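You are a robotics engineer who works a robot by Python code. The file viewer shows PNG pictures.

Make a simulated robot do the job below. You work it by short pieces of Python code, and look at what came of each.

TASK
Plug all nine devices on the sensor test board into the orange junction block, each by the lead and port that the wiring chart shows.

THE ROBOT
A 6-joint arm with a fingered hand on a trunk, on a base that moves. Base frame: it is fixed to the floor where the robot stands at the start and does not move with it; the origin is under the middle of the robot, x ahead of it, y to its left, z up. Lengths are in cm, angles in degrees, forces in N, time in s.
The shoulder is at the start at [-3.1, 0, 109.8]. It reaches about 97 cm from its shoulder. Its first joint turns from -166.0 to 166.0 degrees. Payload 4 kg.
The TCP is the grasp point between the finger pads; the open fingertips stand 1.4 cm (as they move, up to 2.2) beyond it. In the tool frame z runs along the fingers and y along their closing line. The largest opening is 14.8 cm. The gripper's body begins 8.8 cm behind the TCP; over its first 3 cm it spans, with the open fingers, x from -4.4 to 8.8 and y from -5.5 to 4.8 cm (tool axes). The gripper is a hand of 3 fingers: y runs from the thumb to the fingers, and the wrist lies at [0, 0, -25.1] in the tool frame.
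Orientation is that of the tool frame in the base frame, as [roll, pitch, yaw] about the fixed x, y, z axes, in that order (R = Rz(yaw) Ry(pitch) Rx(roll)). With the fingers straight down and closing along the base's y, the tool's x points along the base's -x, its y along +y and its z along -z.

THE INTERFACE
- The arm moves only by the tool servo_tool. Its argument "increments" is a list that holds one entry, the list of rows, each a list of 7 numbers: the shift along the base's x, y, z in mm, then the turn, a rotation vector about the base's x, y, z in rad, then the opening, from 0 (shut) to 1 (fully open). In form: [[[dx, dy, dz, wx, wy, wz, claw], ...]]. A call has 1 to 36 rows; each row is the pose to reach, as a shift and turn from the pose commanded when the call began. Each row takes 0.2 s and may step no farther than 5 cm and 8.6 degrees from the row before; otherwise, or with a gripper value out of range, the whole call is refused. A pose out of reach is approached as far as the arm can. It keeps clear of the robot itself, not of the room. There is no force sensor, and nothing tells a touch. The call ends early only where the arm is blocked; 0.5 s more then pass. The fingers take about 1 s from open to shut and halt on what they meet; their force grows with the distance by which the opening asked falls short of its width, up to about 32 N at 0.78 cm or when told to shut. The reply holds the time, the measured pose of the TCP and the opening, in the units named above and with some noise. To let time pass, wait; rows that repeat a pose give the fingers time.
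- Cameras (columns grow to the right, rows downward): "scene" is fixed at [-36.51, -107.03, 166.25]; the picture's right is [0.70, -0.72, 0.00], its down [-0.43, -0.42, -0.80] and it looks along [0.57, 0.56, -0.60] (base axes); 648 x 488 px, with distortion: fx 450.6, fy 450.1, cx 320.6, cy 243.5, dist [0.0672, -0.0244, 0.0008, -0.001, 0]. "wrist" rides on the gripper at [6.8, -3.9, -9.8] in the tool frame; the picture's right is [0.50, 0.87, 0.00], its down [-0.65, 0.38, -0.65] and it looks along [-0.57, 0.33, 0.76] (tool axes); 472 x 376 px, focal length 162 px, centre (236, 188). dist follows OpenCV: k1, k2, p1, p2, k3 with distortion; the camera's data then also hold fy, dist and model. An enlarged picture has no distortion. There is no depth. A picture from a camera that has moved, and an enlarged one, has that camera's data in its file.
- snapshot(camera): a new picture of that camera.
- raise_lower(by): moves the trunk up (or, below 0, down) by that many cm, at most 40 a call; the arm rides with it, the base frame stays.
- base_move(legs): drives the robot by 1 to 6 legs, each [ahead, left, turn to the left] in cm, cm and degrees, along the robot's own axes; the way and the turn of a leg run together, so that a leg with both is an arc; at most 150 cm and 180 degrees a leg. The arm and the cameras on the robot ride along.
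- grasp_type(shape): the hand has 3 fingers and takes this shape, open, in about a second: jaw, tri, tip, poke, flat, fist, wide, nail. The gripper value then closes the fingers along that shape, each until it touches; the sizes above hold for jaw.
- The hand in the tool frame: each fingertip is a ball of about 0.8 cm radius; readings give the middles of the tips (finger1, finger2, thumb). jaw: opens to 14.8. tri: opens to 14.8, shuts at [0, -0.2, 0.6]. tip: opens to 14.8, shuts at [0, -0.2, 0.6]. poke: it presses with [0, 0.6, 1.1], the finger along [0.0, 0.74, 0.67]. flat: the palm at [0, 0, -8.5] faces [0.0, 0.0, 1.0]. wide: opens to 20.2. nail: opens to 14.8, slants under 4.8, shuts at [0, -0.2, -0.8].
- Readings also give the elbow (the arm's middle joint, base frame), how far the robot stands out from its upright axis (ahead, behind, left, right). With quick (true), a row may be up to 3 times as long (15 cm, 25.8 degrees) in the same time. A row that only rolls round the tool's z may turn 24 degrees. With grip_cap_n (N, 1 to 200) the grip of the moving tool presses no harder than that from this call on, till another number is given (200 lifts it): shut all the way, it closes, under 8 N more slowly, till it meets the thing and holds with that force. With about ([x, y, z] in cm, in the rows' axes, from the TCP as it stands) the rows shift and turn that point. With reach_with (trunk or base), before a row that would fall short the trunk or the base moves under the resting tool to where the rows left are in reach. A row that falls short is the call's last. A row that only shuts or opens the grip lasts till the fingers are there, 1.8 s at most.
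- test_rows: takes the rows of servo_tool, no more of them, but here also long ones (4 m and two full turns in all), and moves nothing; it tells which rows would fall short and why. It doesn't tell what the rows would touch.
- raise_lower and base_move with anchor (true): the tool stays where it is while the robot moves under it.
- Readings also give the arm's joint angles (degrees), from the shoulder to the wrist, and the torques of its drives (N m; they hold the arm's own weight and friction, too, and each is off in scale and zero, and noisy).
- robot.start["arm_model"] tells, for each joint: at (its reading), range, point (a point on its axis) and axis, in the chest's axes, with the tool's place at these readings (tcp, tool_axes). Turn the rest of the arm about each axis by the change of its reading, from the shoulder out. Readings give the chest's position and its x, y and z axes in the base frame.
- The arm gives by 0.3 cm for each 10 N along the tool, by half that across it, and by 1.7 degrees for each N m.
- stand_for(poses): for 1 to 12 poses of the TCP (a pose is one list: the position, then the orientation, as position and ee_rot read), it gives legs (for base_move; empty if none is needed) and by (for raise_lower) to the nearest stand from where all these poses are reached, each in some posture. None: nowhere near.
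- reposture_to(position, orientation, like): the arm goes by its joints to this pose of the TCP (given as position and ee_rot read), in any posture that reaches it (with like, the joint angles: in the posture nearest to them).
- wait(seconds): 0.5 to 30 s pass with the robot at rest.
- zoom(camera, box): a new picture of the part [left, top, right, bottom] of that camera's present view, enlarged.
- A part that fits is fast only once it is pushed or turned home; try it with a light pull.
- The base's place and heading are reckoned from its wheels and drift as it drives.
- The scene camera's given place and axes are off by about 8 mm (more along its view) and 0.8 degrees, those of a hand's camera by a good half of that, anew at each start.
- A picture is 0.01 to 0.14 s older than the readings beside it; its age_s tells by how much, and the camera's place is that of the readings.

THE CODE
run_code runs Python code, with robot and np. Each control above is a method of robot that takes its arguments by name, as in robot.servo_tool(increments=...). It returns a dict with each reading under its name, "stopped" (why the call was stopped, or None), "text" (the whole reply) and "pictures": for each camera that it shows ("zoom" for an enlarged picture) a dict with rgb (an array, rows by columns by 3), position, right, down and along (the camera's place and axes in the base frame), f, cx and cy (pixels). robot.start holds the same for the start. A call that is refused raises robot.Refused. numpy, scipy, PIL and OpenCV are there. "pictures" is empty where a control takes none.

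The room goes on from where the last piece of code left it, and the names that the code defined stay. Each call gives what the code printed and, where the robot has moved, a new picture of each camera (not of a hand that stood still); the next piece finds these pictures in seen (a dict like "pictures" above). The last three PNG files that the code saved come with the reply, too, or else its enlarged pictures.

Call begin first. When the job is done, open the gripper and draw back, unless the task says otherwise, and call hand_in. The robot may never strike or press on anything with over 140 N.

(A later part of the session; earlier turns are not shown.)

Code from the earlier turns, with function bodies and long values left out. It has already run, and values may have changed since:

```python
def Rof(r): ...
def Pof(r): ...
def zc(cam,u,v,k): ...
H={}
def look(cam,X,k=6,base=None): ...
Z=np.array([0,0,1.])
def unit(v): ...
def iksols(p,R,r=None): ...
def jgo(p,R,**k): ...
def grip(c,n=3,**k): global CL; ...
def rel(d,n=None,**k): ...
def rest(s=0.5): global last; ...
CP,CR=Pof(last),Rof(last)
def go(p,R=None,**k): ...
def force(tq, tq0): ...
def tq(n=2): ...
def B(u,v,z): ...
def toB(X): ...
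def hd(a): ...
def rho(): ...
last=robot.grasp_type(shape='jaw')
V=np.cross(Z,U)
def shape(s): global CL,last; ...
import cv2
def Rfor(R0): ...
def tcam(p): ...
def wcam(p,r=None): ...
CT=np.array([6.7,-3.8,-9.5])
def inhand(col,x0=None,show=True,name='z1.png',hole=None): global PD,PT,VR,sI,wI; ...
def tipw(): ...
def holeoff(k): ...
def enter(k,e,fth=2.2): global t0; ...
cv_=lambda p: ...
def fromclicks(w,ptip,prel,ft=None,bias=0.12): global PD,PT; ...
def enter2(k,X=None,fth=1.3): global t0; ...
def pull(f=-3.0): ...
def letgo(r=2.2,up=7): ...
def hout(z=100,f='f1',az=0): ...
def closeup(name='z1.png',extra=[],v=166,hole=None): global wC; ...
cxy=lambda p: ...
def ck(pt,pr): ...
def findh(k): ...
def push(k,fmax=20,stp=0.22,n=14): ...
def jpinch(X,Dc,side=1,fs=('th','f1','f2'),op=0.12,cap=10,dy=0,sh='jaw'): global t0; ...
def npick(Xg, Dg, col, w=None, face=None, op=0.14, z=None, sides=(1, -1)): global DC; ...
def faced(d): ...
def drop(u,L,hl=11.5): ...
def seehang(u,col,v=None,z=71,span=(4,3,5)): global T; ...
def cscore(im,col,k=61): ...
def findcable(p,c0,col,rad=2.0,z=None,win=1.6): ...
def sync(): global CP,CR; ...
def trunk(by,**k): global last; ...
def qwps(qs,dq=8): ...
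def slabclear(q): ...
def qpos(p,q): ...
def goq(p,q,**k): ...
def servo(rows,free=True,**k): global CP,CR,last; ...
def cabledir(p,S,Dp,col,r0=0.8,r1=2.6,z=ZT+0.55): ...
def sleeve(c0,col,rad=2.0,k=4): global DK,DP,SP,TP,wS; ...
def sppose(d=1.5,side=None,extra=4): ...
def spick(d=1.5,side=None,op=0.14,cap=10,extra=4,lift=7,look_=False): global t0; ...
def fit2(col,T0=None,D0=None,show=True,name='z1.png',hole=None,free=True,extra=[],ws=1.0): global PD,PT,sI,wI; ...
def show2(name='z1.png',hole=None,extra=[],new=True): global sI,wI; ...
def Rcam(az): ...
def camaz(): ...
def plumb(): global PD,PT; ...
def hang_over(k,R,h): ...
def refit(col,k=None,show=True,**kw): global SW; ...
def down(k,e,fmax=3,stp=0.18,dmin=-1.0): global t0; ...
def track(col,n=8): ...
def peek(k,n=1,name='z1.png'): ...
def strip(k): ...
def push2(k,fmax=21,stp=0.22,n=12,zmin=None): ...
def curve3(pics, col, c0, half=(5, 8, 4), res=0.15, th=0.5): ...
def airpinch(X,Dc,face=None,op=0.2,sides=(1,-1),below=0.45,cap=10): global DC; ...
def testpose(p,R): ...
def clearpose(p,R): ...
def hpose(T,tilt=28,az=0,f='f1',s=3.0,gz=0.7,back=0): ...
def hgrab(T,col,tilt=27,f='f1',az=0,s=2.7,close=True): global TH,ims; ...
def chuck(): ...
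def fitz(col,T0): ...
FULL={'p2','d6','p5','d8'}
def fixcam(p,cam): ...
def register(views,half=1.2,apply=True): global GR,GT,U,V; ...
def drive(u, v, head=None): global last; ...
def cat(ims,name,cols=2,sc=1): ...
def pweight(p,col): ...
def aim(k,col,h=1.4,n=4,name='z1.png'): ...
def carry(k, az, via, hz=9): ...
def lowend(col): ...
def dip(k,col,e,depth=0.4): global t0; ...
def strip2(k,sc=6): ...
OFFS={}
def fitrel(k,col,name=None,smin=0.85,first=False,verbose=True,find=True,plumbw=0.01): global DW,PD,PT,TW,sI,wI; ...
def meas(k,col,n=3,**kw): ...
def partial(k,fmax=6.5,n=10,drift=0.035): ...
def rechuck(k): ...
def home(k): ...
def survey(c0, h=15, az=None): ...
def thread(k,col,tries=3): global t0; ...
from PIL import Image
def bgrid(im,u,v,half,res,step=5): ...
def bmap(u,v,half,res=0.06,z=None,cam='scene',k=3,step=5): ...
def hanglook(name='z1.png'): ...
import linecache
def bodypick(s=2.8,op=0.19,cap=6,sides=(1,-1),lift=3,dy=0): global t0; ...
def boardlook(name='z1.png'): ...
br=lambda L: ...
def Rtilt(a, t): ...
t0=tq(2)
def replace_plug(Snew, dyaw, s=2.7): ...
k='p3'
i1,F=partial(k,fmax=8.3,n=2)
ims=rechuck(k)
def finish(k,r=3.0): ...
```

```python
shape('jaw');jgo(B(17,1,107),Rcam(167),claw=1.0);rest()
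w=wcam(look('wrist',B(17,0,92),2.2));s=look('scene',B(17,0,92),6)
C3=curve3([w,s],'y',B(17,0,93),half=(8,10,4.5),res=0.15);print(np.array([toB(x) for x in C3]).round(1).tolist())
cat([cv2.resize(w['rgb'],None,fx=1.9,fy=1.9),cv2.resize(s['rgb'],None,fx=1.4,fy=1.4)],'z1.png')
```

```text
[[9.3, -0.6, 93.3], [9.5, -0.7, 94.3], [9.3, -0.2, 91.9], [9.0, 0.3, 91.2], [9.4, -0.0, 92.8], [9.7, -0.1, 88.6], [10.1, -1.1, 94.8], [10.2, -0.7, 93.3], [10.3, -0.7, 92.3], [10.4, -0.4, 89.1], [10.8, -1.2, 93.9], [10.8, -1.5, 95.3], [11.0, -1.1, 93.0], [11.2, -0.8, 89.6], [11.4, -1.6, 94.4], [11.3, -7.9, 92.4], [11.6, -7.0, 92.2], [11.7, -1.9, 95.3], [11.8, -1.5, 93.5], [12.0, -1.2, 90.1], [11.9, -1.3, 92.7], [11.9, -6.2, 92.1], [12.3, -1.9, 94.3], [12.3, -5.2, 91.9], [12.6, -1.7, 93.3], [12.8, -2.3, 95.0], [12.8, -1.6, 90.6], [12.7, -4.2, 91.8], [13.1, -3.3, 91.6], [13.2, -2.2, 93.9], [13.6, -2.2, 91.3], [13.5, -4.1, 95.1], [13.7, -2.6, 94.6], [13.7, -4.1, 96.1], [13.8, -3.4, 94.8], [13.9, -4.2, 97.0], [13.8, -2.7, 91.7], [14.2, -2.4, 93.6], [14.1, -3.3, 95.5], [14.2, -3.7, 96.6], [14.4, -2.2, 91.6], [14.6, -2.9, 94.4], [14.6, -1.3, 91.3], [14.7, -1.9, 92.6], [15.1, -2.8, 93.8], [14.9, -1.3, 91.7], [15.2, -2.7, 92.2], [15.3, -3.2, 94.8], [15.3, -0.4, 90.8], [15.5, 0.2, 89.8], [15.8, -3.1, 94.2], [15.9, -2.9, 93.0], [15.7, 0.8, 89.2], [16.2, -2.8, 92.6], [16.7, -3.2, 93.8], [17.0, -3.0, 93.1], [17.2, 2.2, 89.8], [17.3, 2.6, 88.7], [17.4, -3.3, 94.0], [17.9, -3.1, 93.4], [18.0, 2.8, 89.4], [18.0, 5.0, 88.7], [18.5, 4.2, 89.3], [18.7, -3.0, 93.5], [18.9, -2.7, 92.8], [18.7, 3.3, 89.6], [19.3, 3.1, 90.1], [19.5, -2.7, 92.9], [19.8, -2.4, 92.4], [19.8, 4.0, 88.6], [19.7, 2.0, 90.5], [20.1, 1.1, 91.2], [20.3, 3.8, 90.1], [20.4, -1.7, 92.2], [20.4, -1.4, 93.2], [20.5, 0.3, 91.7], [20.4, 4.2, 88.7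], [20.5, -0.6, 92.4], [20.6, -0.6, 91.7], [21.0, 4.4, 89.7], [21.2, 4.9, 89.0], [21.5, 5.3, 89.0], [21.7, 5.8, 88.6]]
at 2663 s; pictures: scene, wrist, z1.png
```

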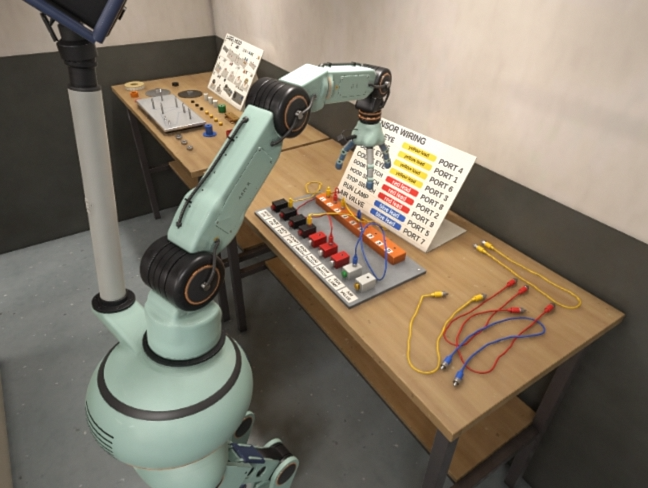

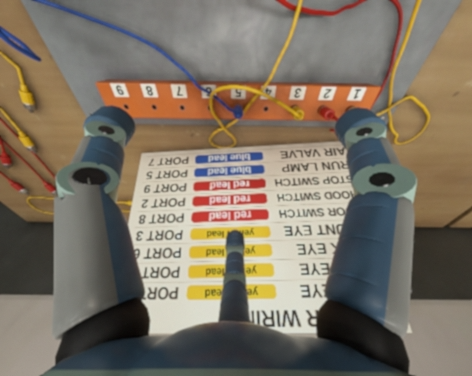

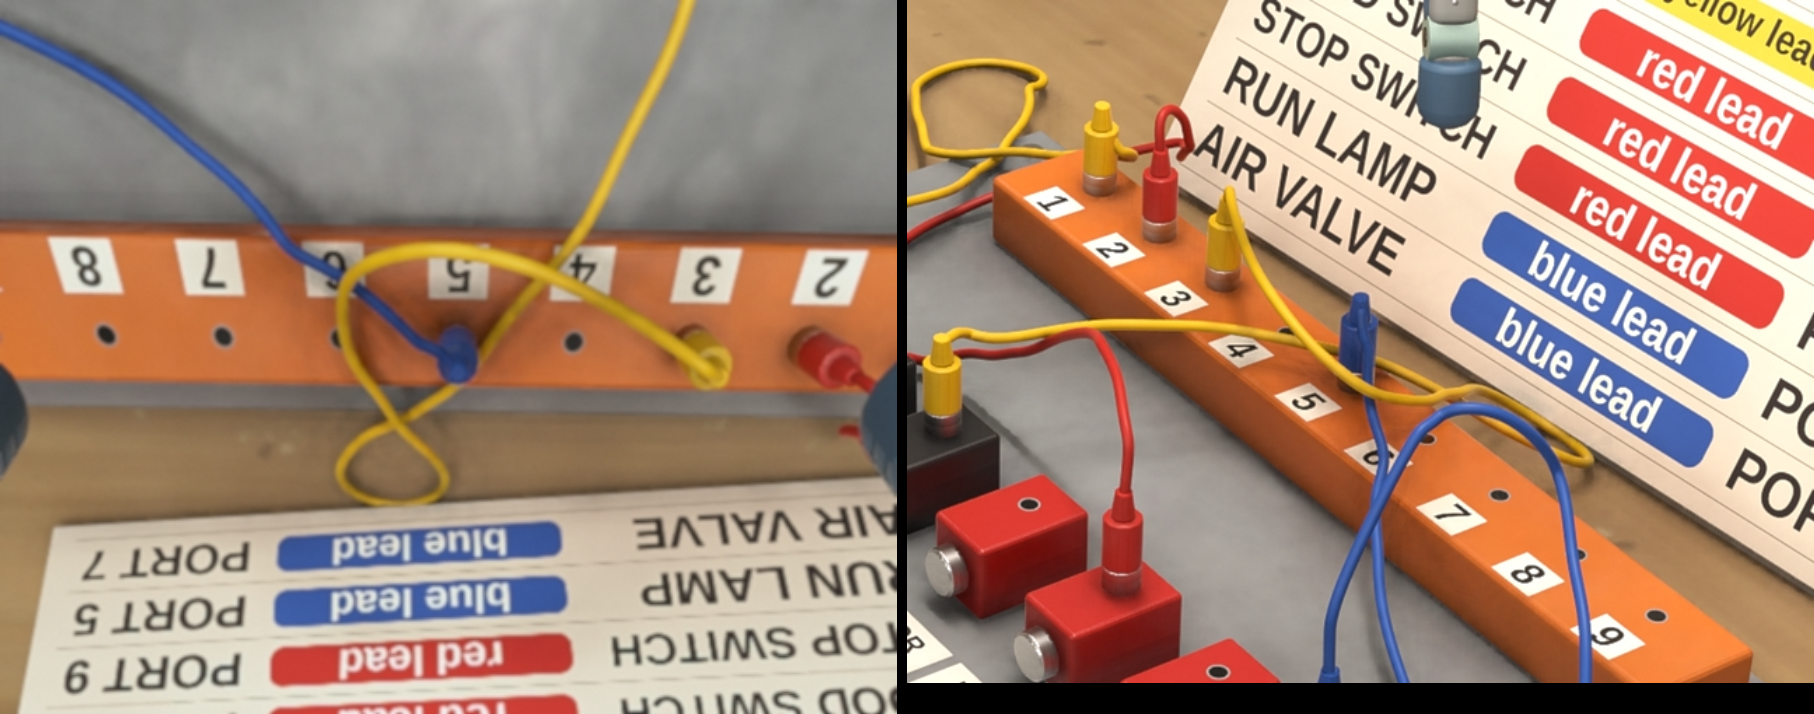

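```python
go(B(30,-2,111));go(B(50,-4,111));survey(B(52,-2,0),14)
im=sleeve(B(52,0,0),'y',2.5);print(toB(SP),toB(TP));DK=-DP
P,R,ff=sppose(1.4,-1);print(iksols(P,R))
cat([im,bmap(58,-5,22,0.09)],'z1.png',2,1.3)
```

```text
plug tip [ 51.31 -70.    86.56] dir -39 fit 0.98 cable dir 148 score 0.80 bend -7
[50.86 -1.95 86.56] [52.9   2.29 86.56]
[ 27.31  38.84   0.    87.47   5.68  45.89 154.  ]
at 2668 s; pictures: scene, wrist, z1.png
```

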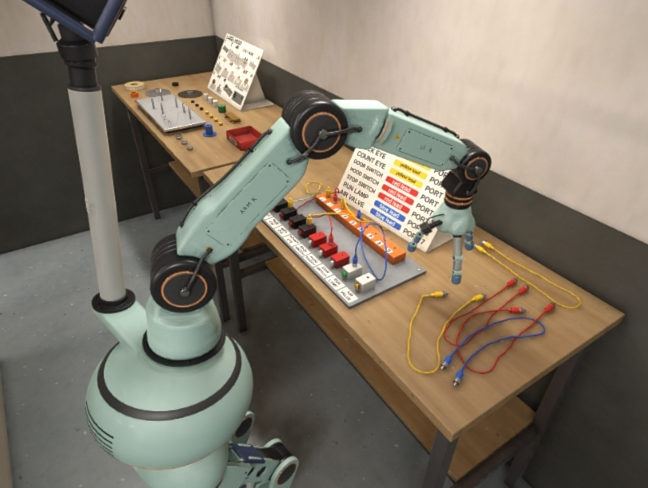

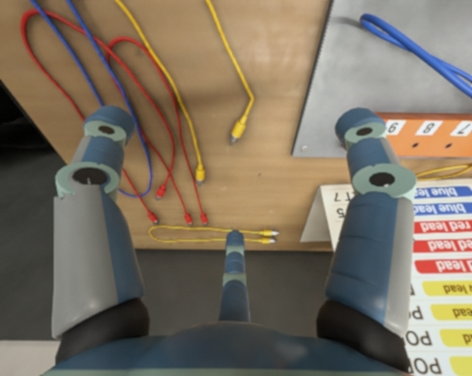

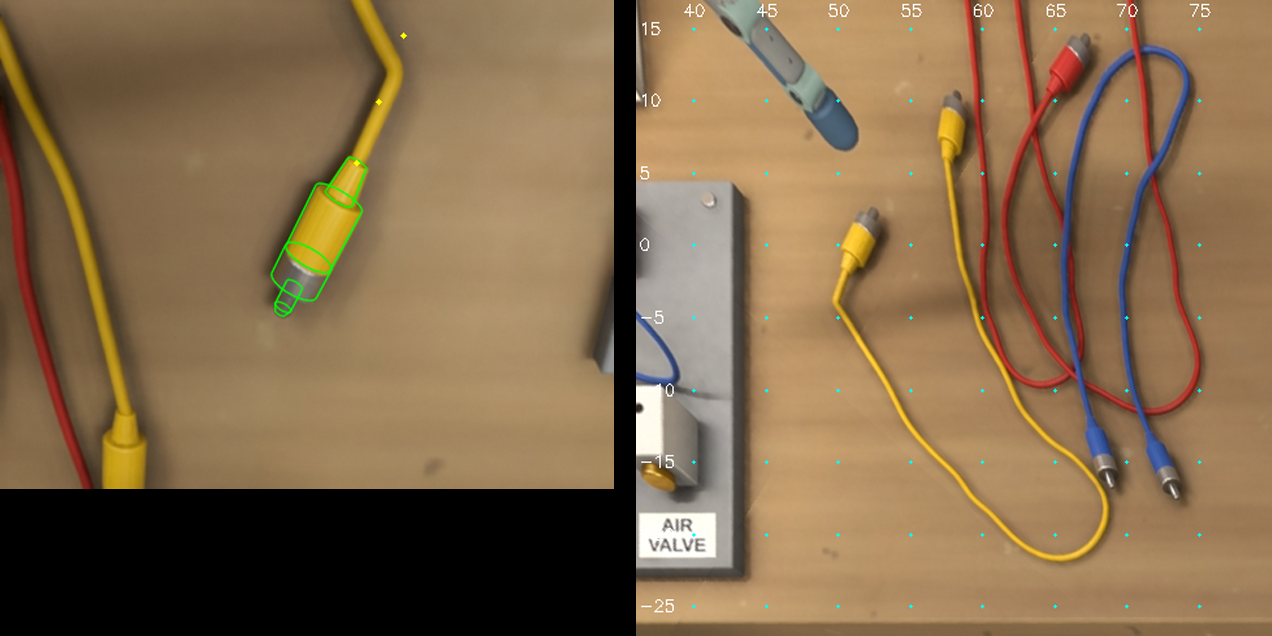

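```python
DK=unit(-DP+hd(np.radians(148)))
spick(1.45,-1,lift=7);hanglook()
```

```text
spick f1 z 85.86 F 4.2 [1.02 1.25 0.88] [0.83 0.9  0.72] 0.0 [27.8, 32.8, 0.0, 86.2, 5.2, 53.1, 150.9]
at 2692 s; pictures: scene, wrist, z1.png
```

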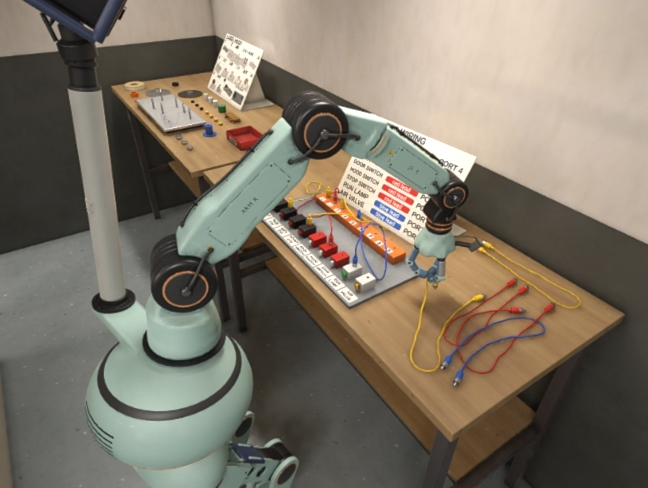

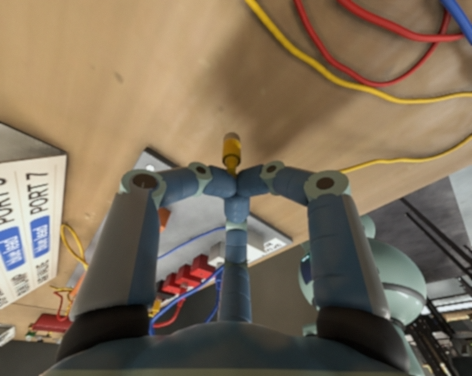

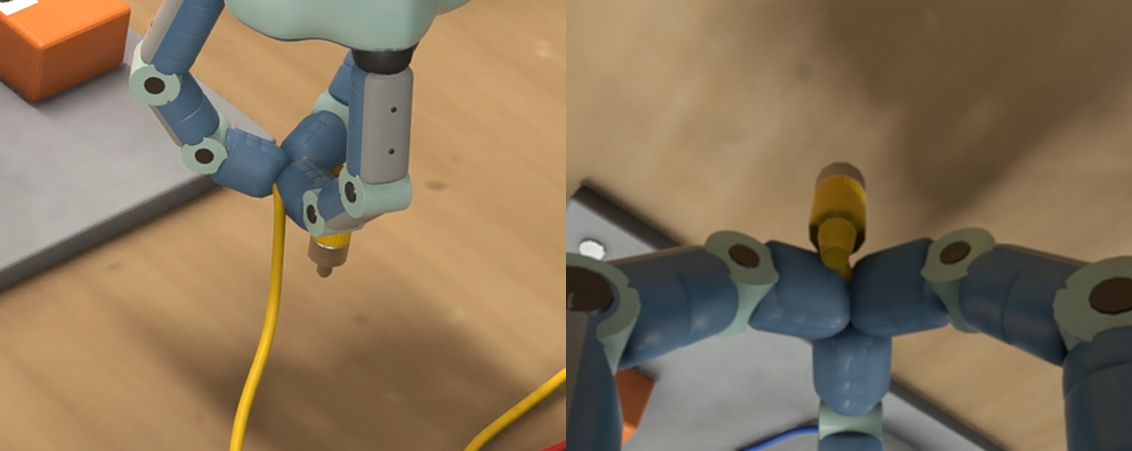

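```python
k='p4'
carry(k,107,[B(55,-4,104),B(44,2,106),B(22,3,105)],hz=7)
boardlook()
```

```text
over p4 turned 169 [-7.6, 39.7, 0.0, 65.2, -1.3, 66.4, 20.9] [0.92 0.98 0.72]
at 2708 s; pictures: scene, wrist, z1.png
```

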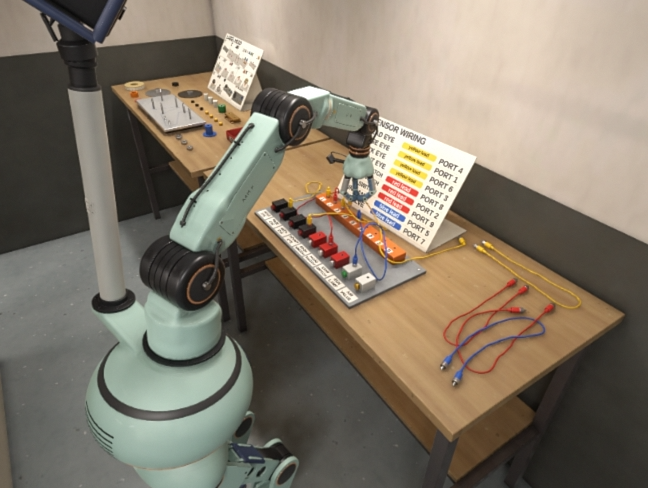

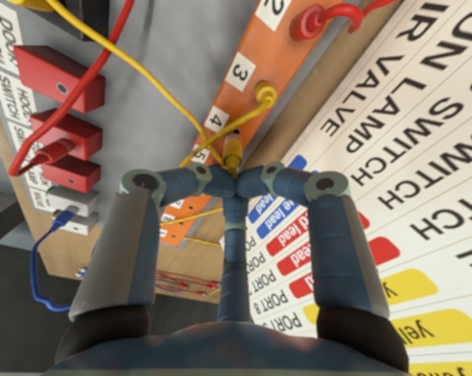

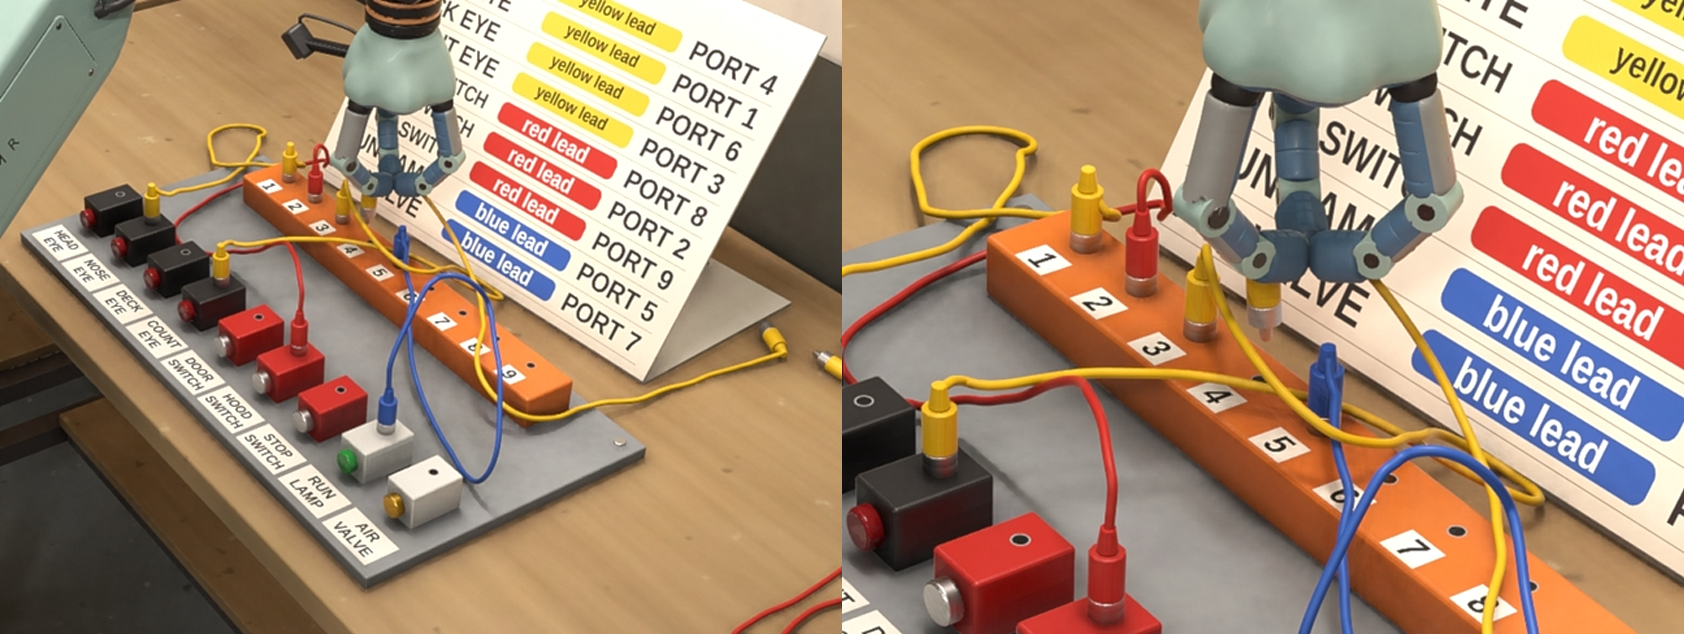

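```python
s=''.join(linecache.cache['code197'][2]);src=s[s.index('def fitrel'):s.index('def meas')].replace("plumbw=0.01","plumbw=0.05")
src=src.replace("        offs.append(","        if c=='s' and k in SFIX: o=SFIX[k]\n        offs.append(")
SFIX={'p4':np.array([-0.02,0.02,0])};exec(src)
ok=thread(k,'y',3);print(OFFS[(k,'w')])
```

```text
tip-hole U -0.07 V -0.31 z 2.09 sd 0.02 lean [-2.1 -0. ]
  tip-hole U -0.11 V -0.02 z 1.51 sd 0.01 lean [-1.7 -0.3]
  tip-hole U -0.03 V 0.04 z 0.44 sd 0.01 lean [-1.7 -0.3]
  tip-hole U -1.24 V -1.01 z -0.11 sd 0.00 lean [-21.6 -14.5]
try 0 OUT [ 1.15 -1.9 ] F 0.7
  tip-hole U 0.18 V -0.02 z 1.55 sd 0.05 lean [-1.9 -1.3]
  tip-hole U -0.08 V 0.05 z 0.63 sd 0.00 lean [-2.  -1.2]
  tip-hole U -0.45 V -1.72 z -0.29 sd 0.00 lean [-11.6 -28.1]
try 1 OUT [-0.47  0.22] F 0.9
  tip-hole U -0.28 V 0.13 z 1.43 sd 0.14 lean [-4.5  0.1]
  tip-hole U 0.07 V -0.05 z 1.58 sd 0.01 lean [-2.6 -0.6]
  tip-hole U 0.05 V -0.10 z 0.57 sd 0.00 lean [-2.4 -0.3]
  tip-hole U -0.06 V -0.02 z -0.08 sd 0.00 lean [-5.5 -2. ]
try 2 IN [-0.01  0.1 ] F 1.2
[array([ 0.18, -0.18,  0.  ]), array([ 0.18, -0.18,  0.  ]), array([ 0.18, -0.18,  0.  ]), array([ 0.16, -0.18,  0.  ]), array([ 0.16, -0.18,  0.  ]), array([ 0.16, -0.18,  0.  ]), array([0.16, 0.  , 0.  ]), array([0.16, 0.  , 0.  ]), array([0.16, 0.  , 0.  ]), array([ 0.06, -0.16,  0.  ]), array([ 0.06, -0.16,  0.  ]), array([ 0.06, -0.14,  0.  ]), array([ 0.08, -0.14,  0.  ]), array([ 0.08, -0.14,  0.  ]), array([ 0.08, -0.14,  0.  ])]
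at 2808 s; pictures: scene, wrist, z1.png
```

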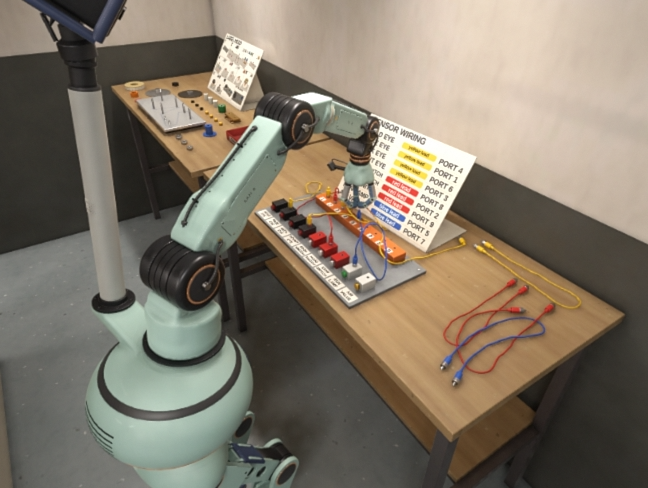

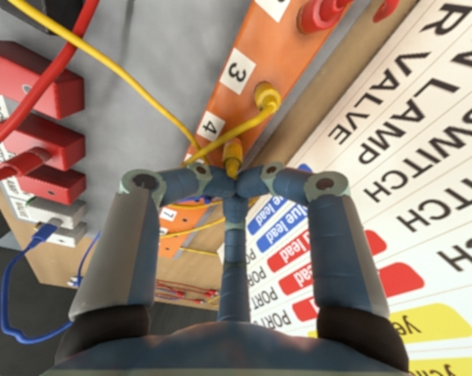

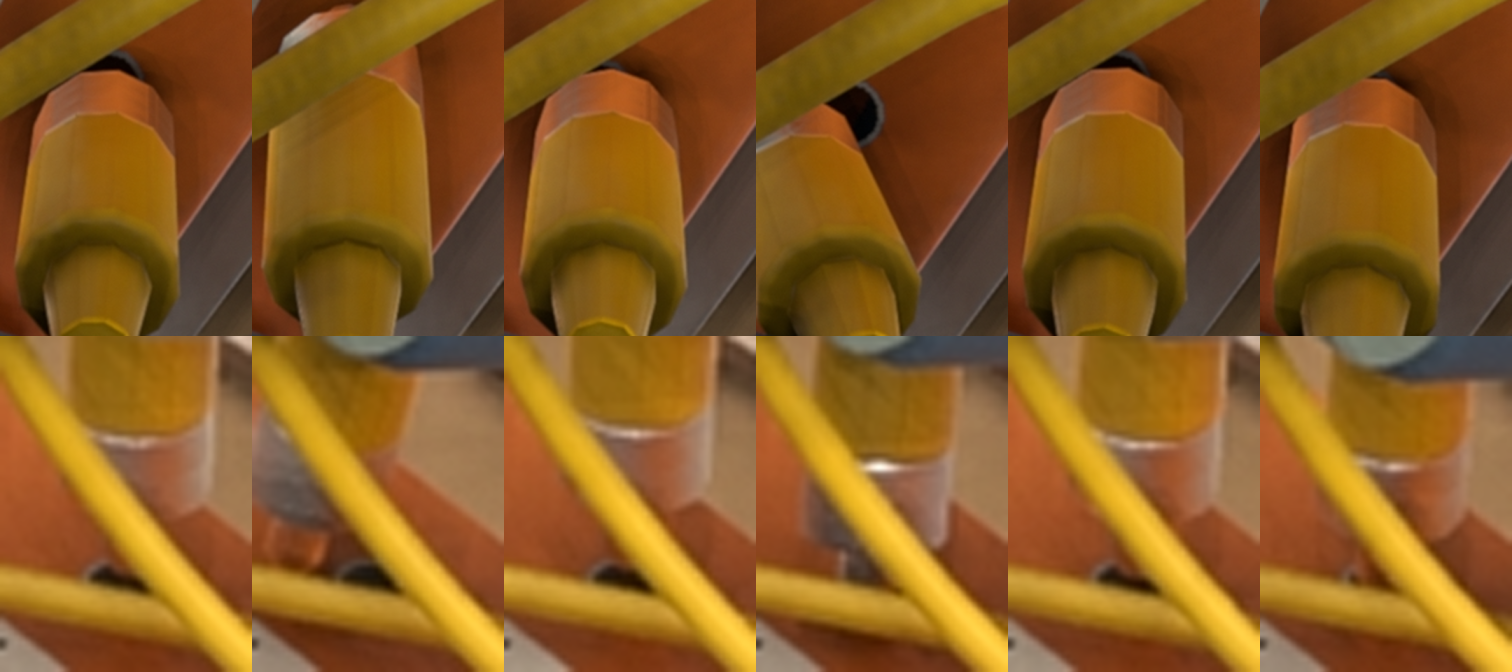

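```python
ims,F=partial(k,fmax=7.5)
cat(br(ims)+[cv2.resize(zc('wrist',236,170,5)['rgb'][:,120:352],(224,350))],'z1.png',8)
```

```text
partial 3.72/1.5 3.41/1.9 3.31/1.7 3.07/2.9 2.92/4.1 2.66/4.7 2.64/5.5 2.55/6.2 2.35/7.6 [0.83 0.94 0.5 ]
at 2818 s; pictures: scene, wrist, z1.png
```

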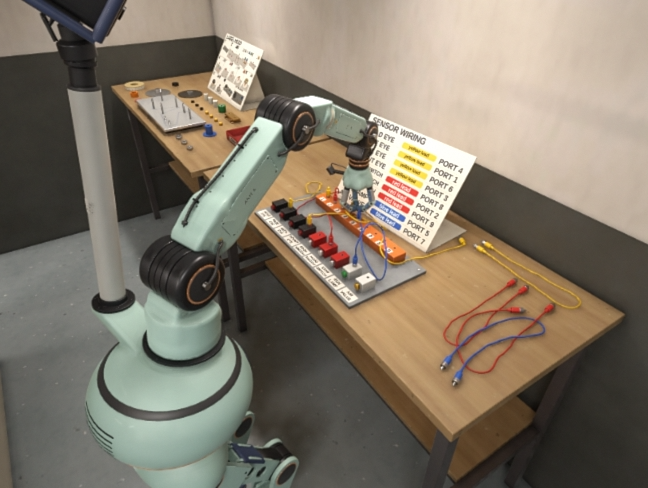

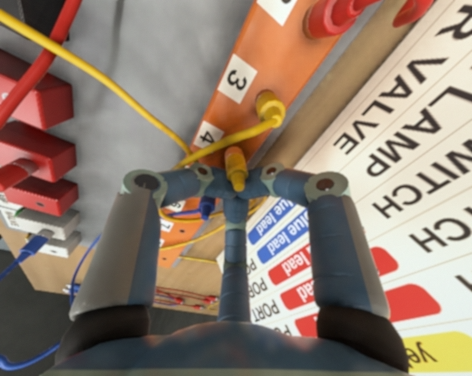

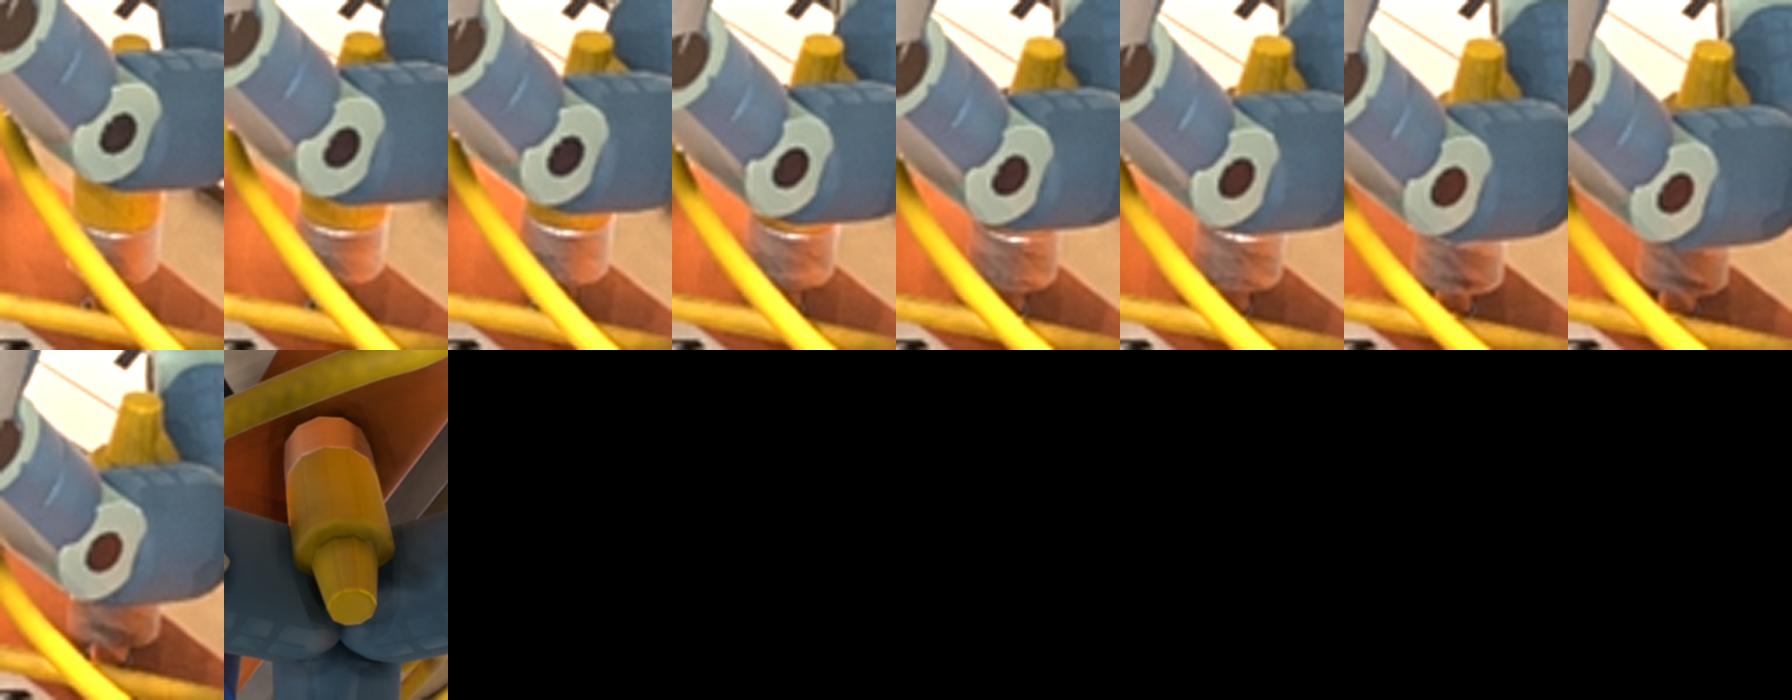

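```python
SL=-unit(np.array([0.70,-0.72,0]));ims=[]
for i in range(2):
    rel(0.2*SL+0.12*unit(np.r_[(CR@CT)[:2],0])*0,n=2,free=False);print(force(tq(2),t0));ims.append(strip(k))
rel([0,0,-0.15],free=False);print(force(tq(2),t0));ims.append(strip(k))
cat(br(ims)+[cv2.resize(zc('wrist',236,170,5)['rgb'][:,120:352],(224,350))],'z1.png',8,1.4)
```

```text
[ 0.78 -0.98  7.02]
[ 0.79 -1.12  7.35]
[ 0.6  -1.43 10.05]
at 2821 s; pictures: scene, wrist, z1.png
```

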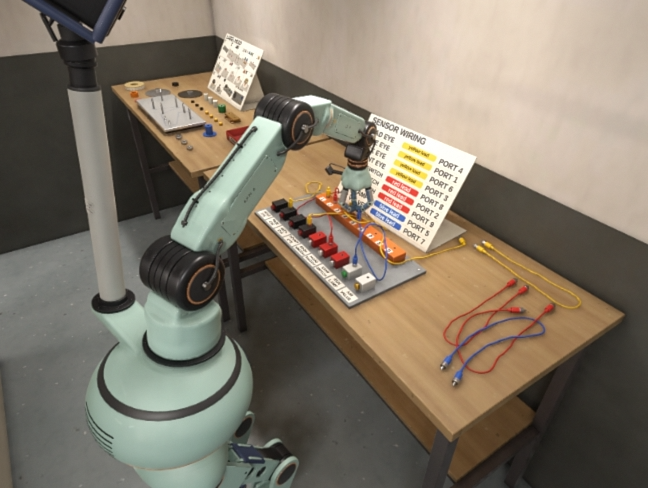

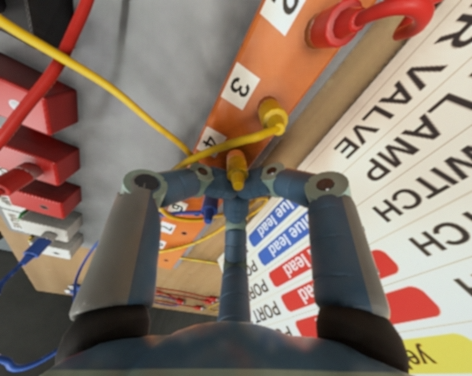

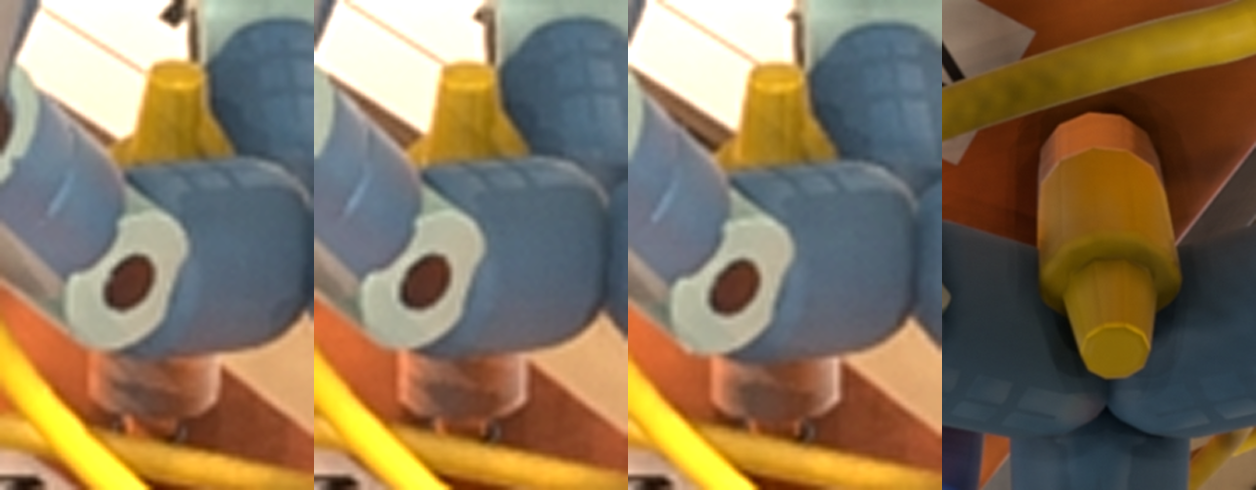

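```python
OFFS[(k,'w')]=[np.array([0.13,-0.16,0])]
ims=rechuck(k);cat(ims,'z1.png',2,1.6)
```

```text
at 2825 s; pictures: scene, wrist, z1.png
```

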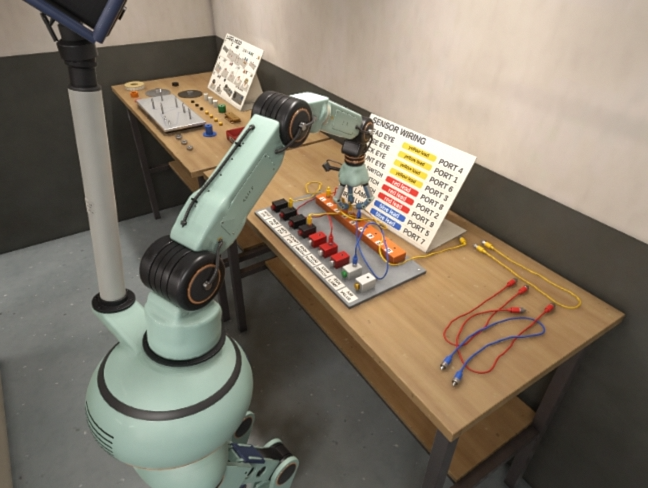

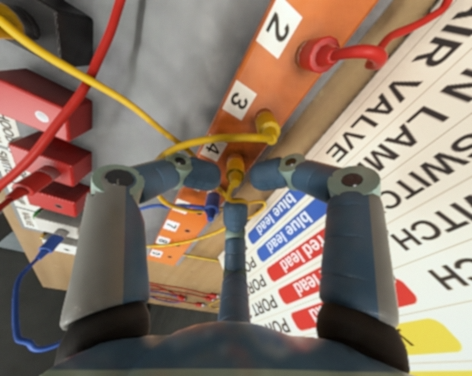

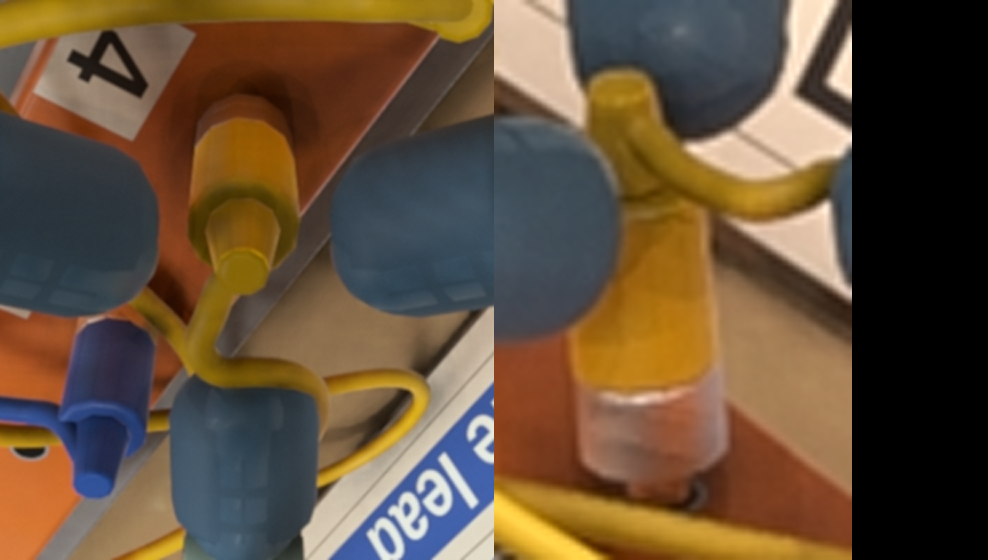

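```python
rel([0,0,0.6],n=2,free=False);grip(0.09,n=3);i0=strip(k);w0=zc('wrist',236,185,4)['rgb']
rel([0,0,-0.6],n=3,free=False);i1=strip(k);w1=zc('wrist',236,185,4)['rgb']
cat([cv2.resize(w0[:,70:402],(309,350)),i0,cv2.resize(w1[:,70:402],(309,350)),i1],'z1.png',4,1.4);print(rho(),force(tq(2),t0))
```

```text
[1.63 1.69 1.48] [ 0.72 -2.07  1.65]
at 2829 s; pictures: scene, wrist, z1.png
```

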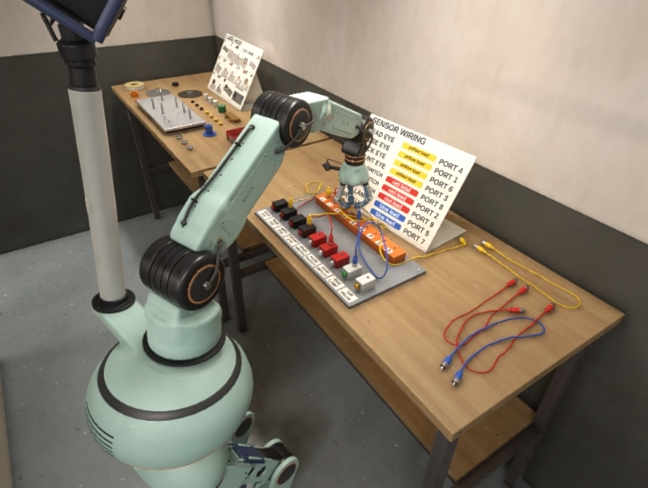

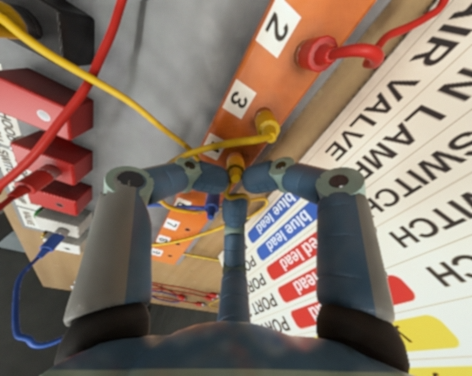

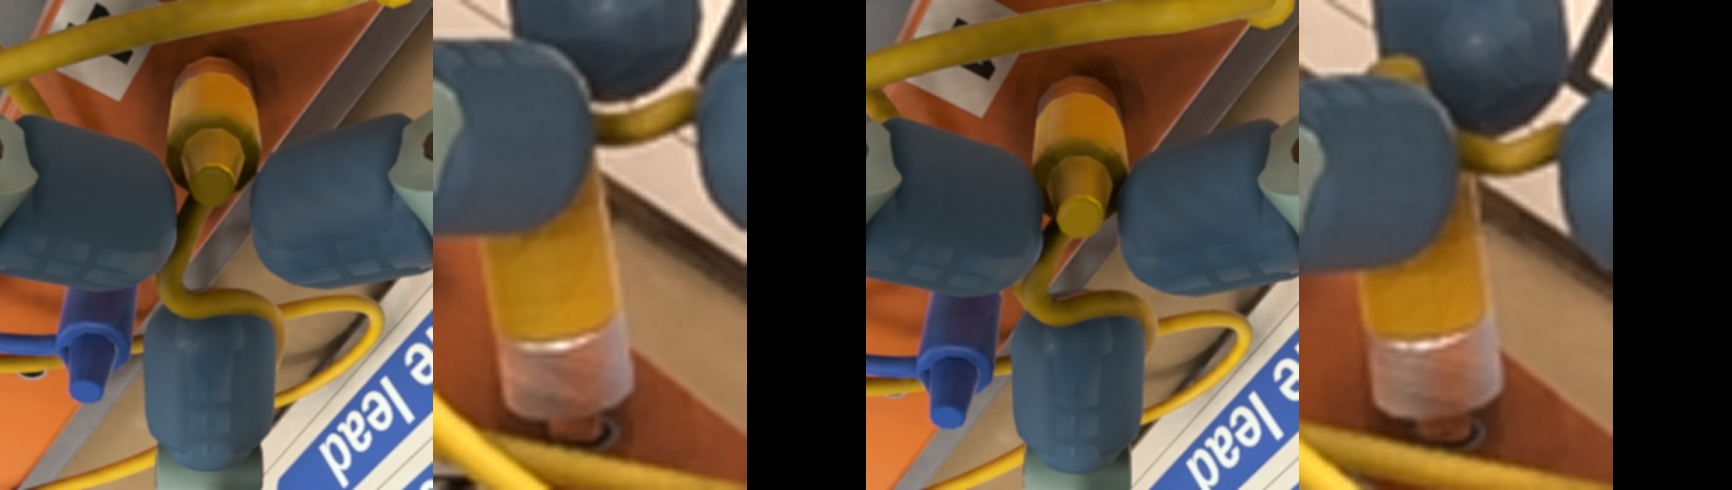

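```python
grip(0,n=3,grip_cap_n=5);grip(0,n=2,grip_cap_n=12);print(rho(),force(tq(2),t0),Pof(last)-H[k])
cat([cv2.resize(zc('wrist',236,185,4)['rgb'][:,70:402],(309,350)),strip(k)],'z1.png',2,1.6)
```

```text
[0.8  1.07 0.97] [ 0.1  -2.66  3.16] [ 0.15 -0.29  3.38]
at 2831 s; pictures: scene, wrist, z1.png
```

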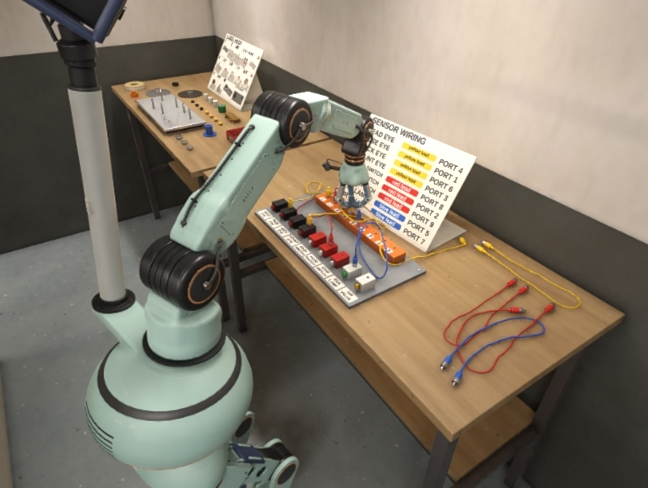

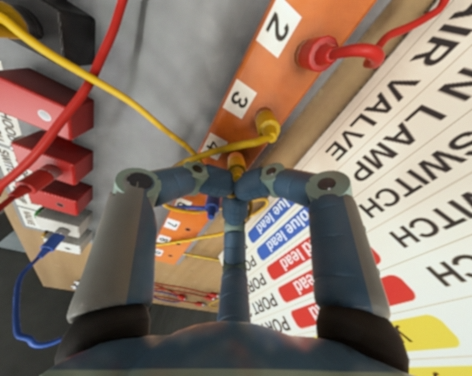

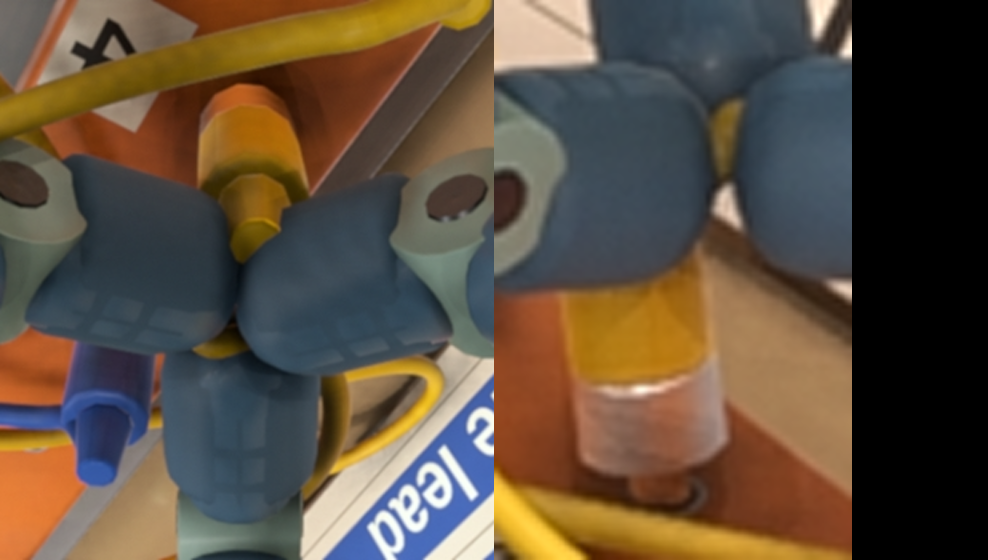

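```python
PD=Rof(last).T@-Z;PT=Rof(last).T@(H[k]-0.3*Z-Pof(last))
e=fitrel(k,'y',find=False,plumbw=0.002,first=True);show2('z2.png',H[k],[],False);print(DW)
```

```text
holes [[0.13, 0.16, 0.0], [-0.01, -0.02, 0.0]] tip-hole [ 0.34  0.27 -0.35] lean [18.6 10.3] swivel [ 1.44 -0.77 -0.63] [0.73 0.27]
[ 0.1  -0.36 -0.93]
at 2831 s; pictures: z2.png
```

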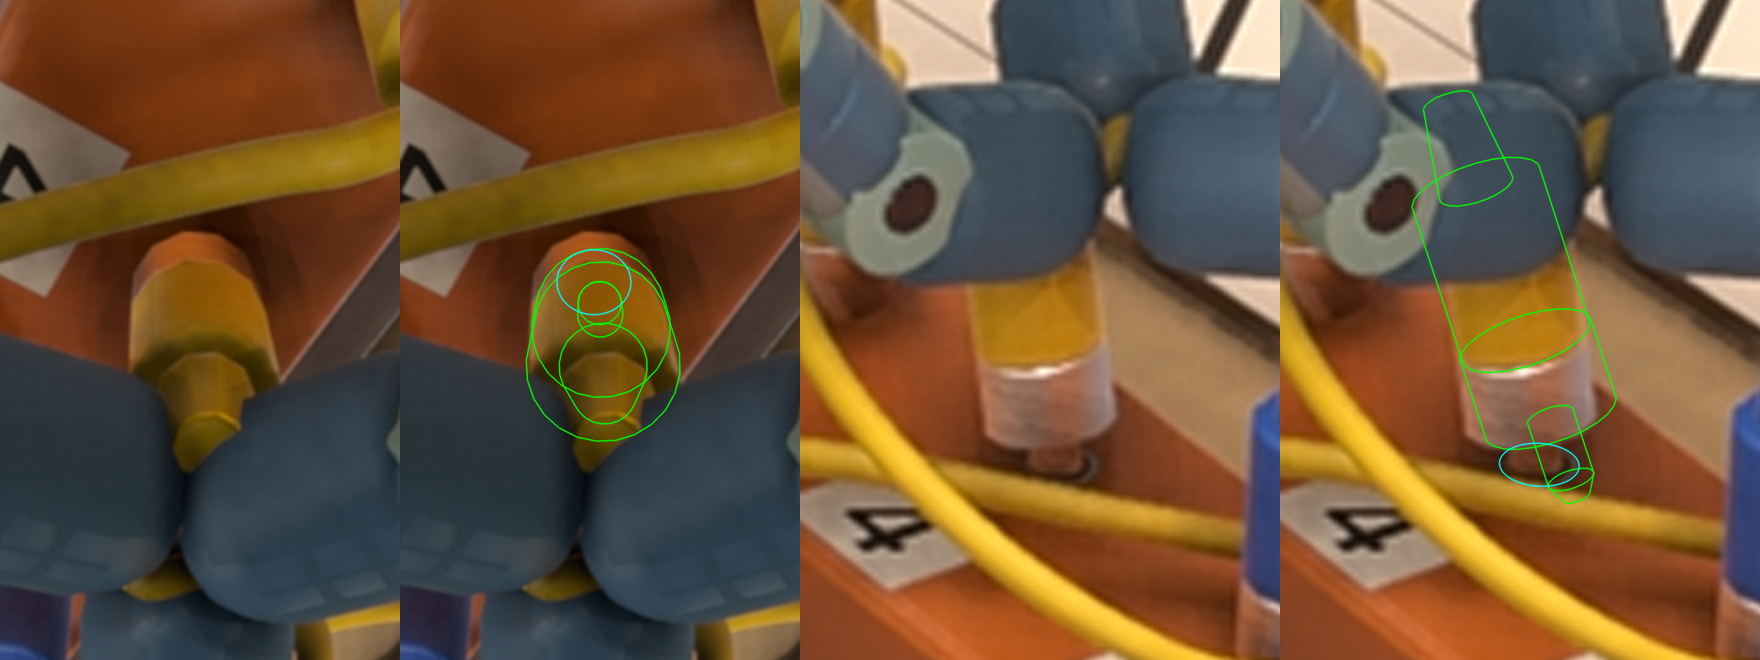

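```python
out=unit(np.r_[(CR@CT)[:2],0]);ims=[]
for i in range(2):
    rel(-0.3*out-0.05*Z,n=2,free=False);print(force(tq(2),t0));ims.append(strip(k))
i2,z,F=push2(k,fmax=11,stp=0.2,n=4,zmin=2.2)
cat(br(ims+i2)+[cv2.resize(zc('wrist',236,175,5)['rgb'][:,120:352],(224,350))],'z1.png',8,1.2)
```

```text
[ 0.06 -0.42  4.87]
[-0.05 -0.15  4.93]
push2 3.43/8.7 3.33/10.3 3.32/14.7 [-0.44 -1.07 14.67] [0.7  1.06 0.93]
at 2836 s; pictures: scene, wrist, z1.png
```

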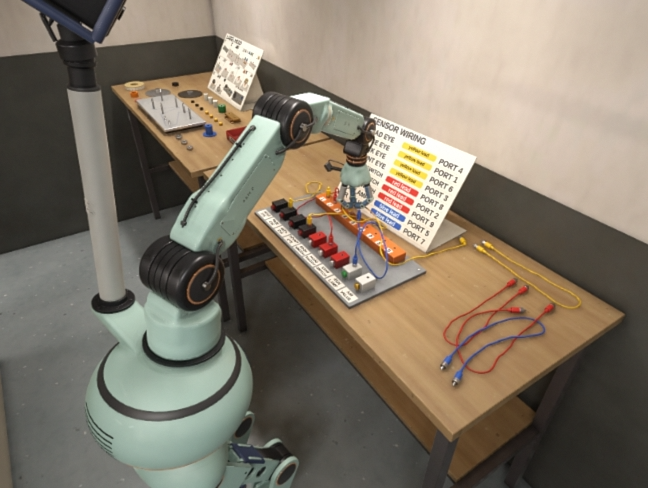

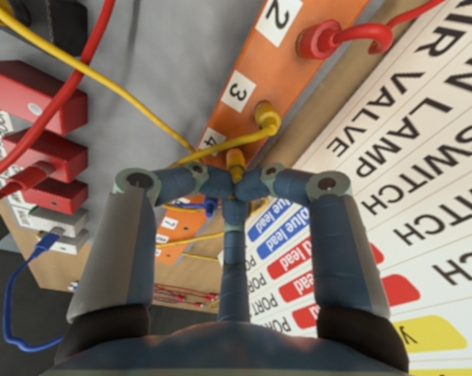

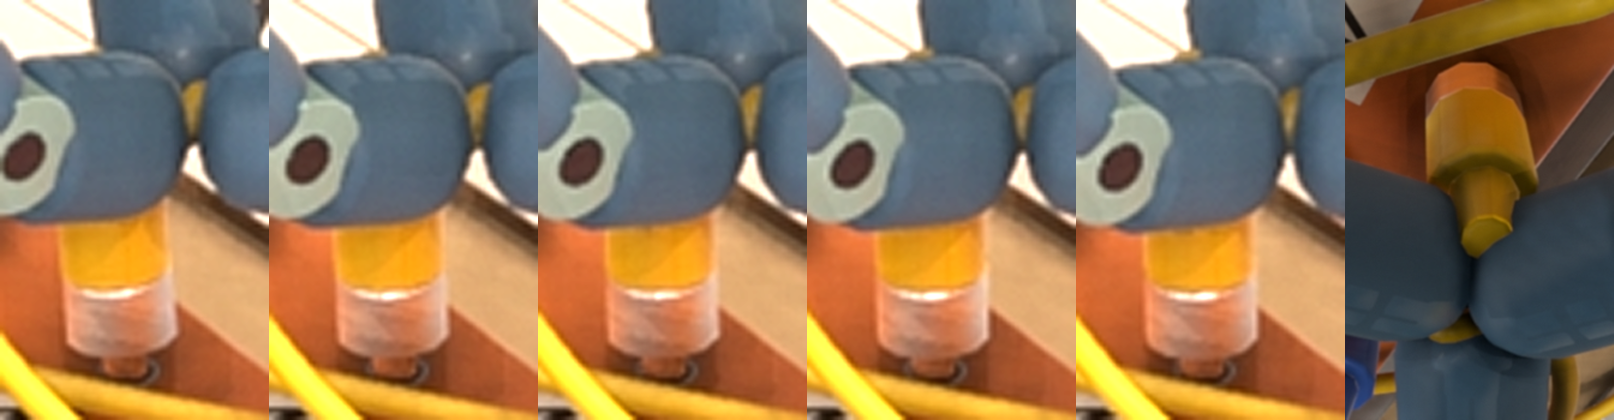

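```python
wl=-CR@np.array([0.5,0.866,0]);rel(0.2*wl-0.08*out,n=2,free=False);print(force(tq(2),t0));ims=[strip(k)]
i2,z,F=push2(k,fmax=19,stp=0.15,n=4,zmin=2.2)
cat(br(ims+i2)+[cv2.resize(zc('wrist',236,175,5)['rgb'][:,120:352],(224,350))],'z1.png',8,1.2)
```

```text
[-0.18 -0.97 13.18]
push2 2.86/10.9 2.86/11.6 2.83/14.8 2.82/15.0 [ 0.46 -1.76 15.03] [0.7  1.06 0.92]
at 2841 s; pictures: scene, wrist, z1.png
```

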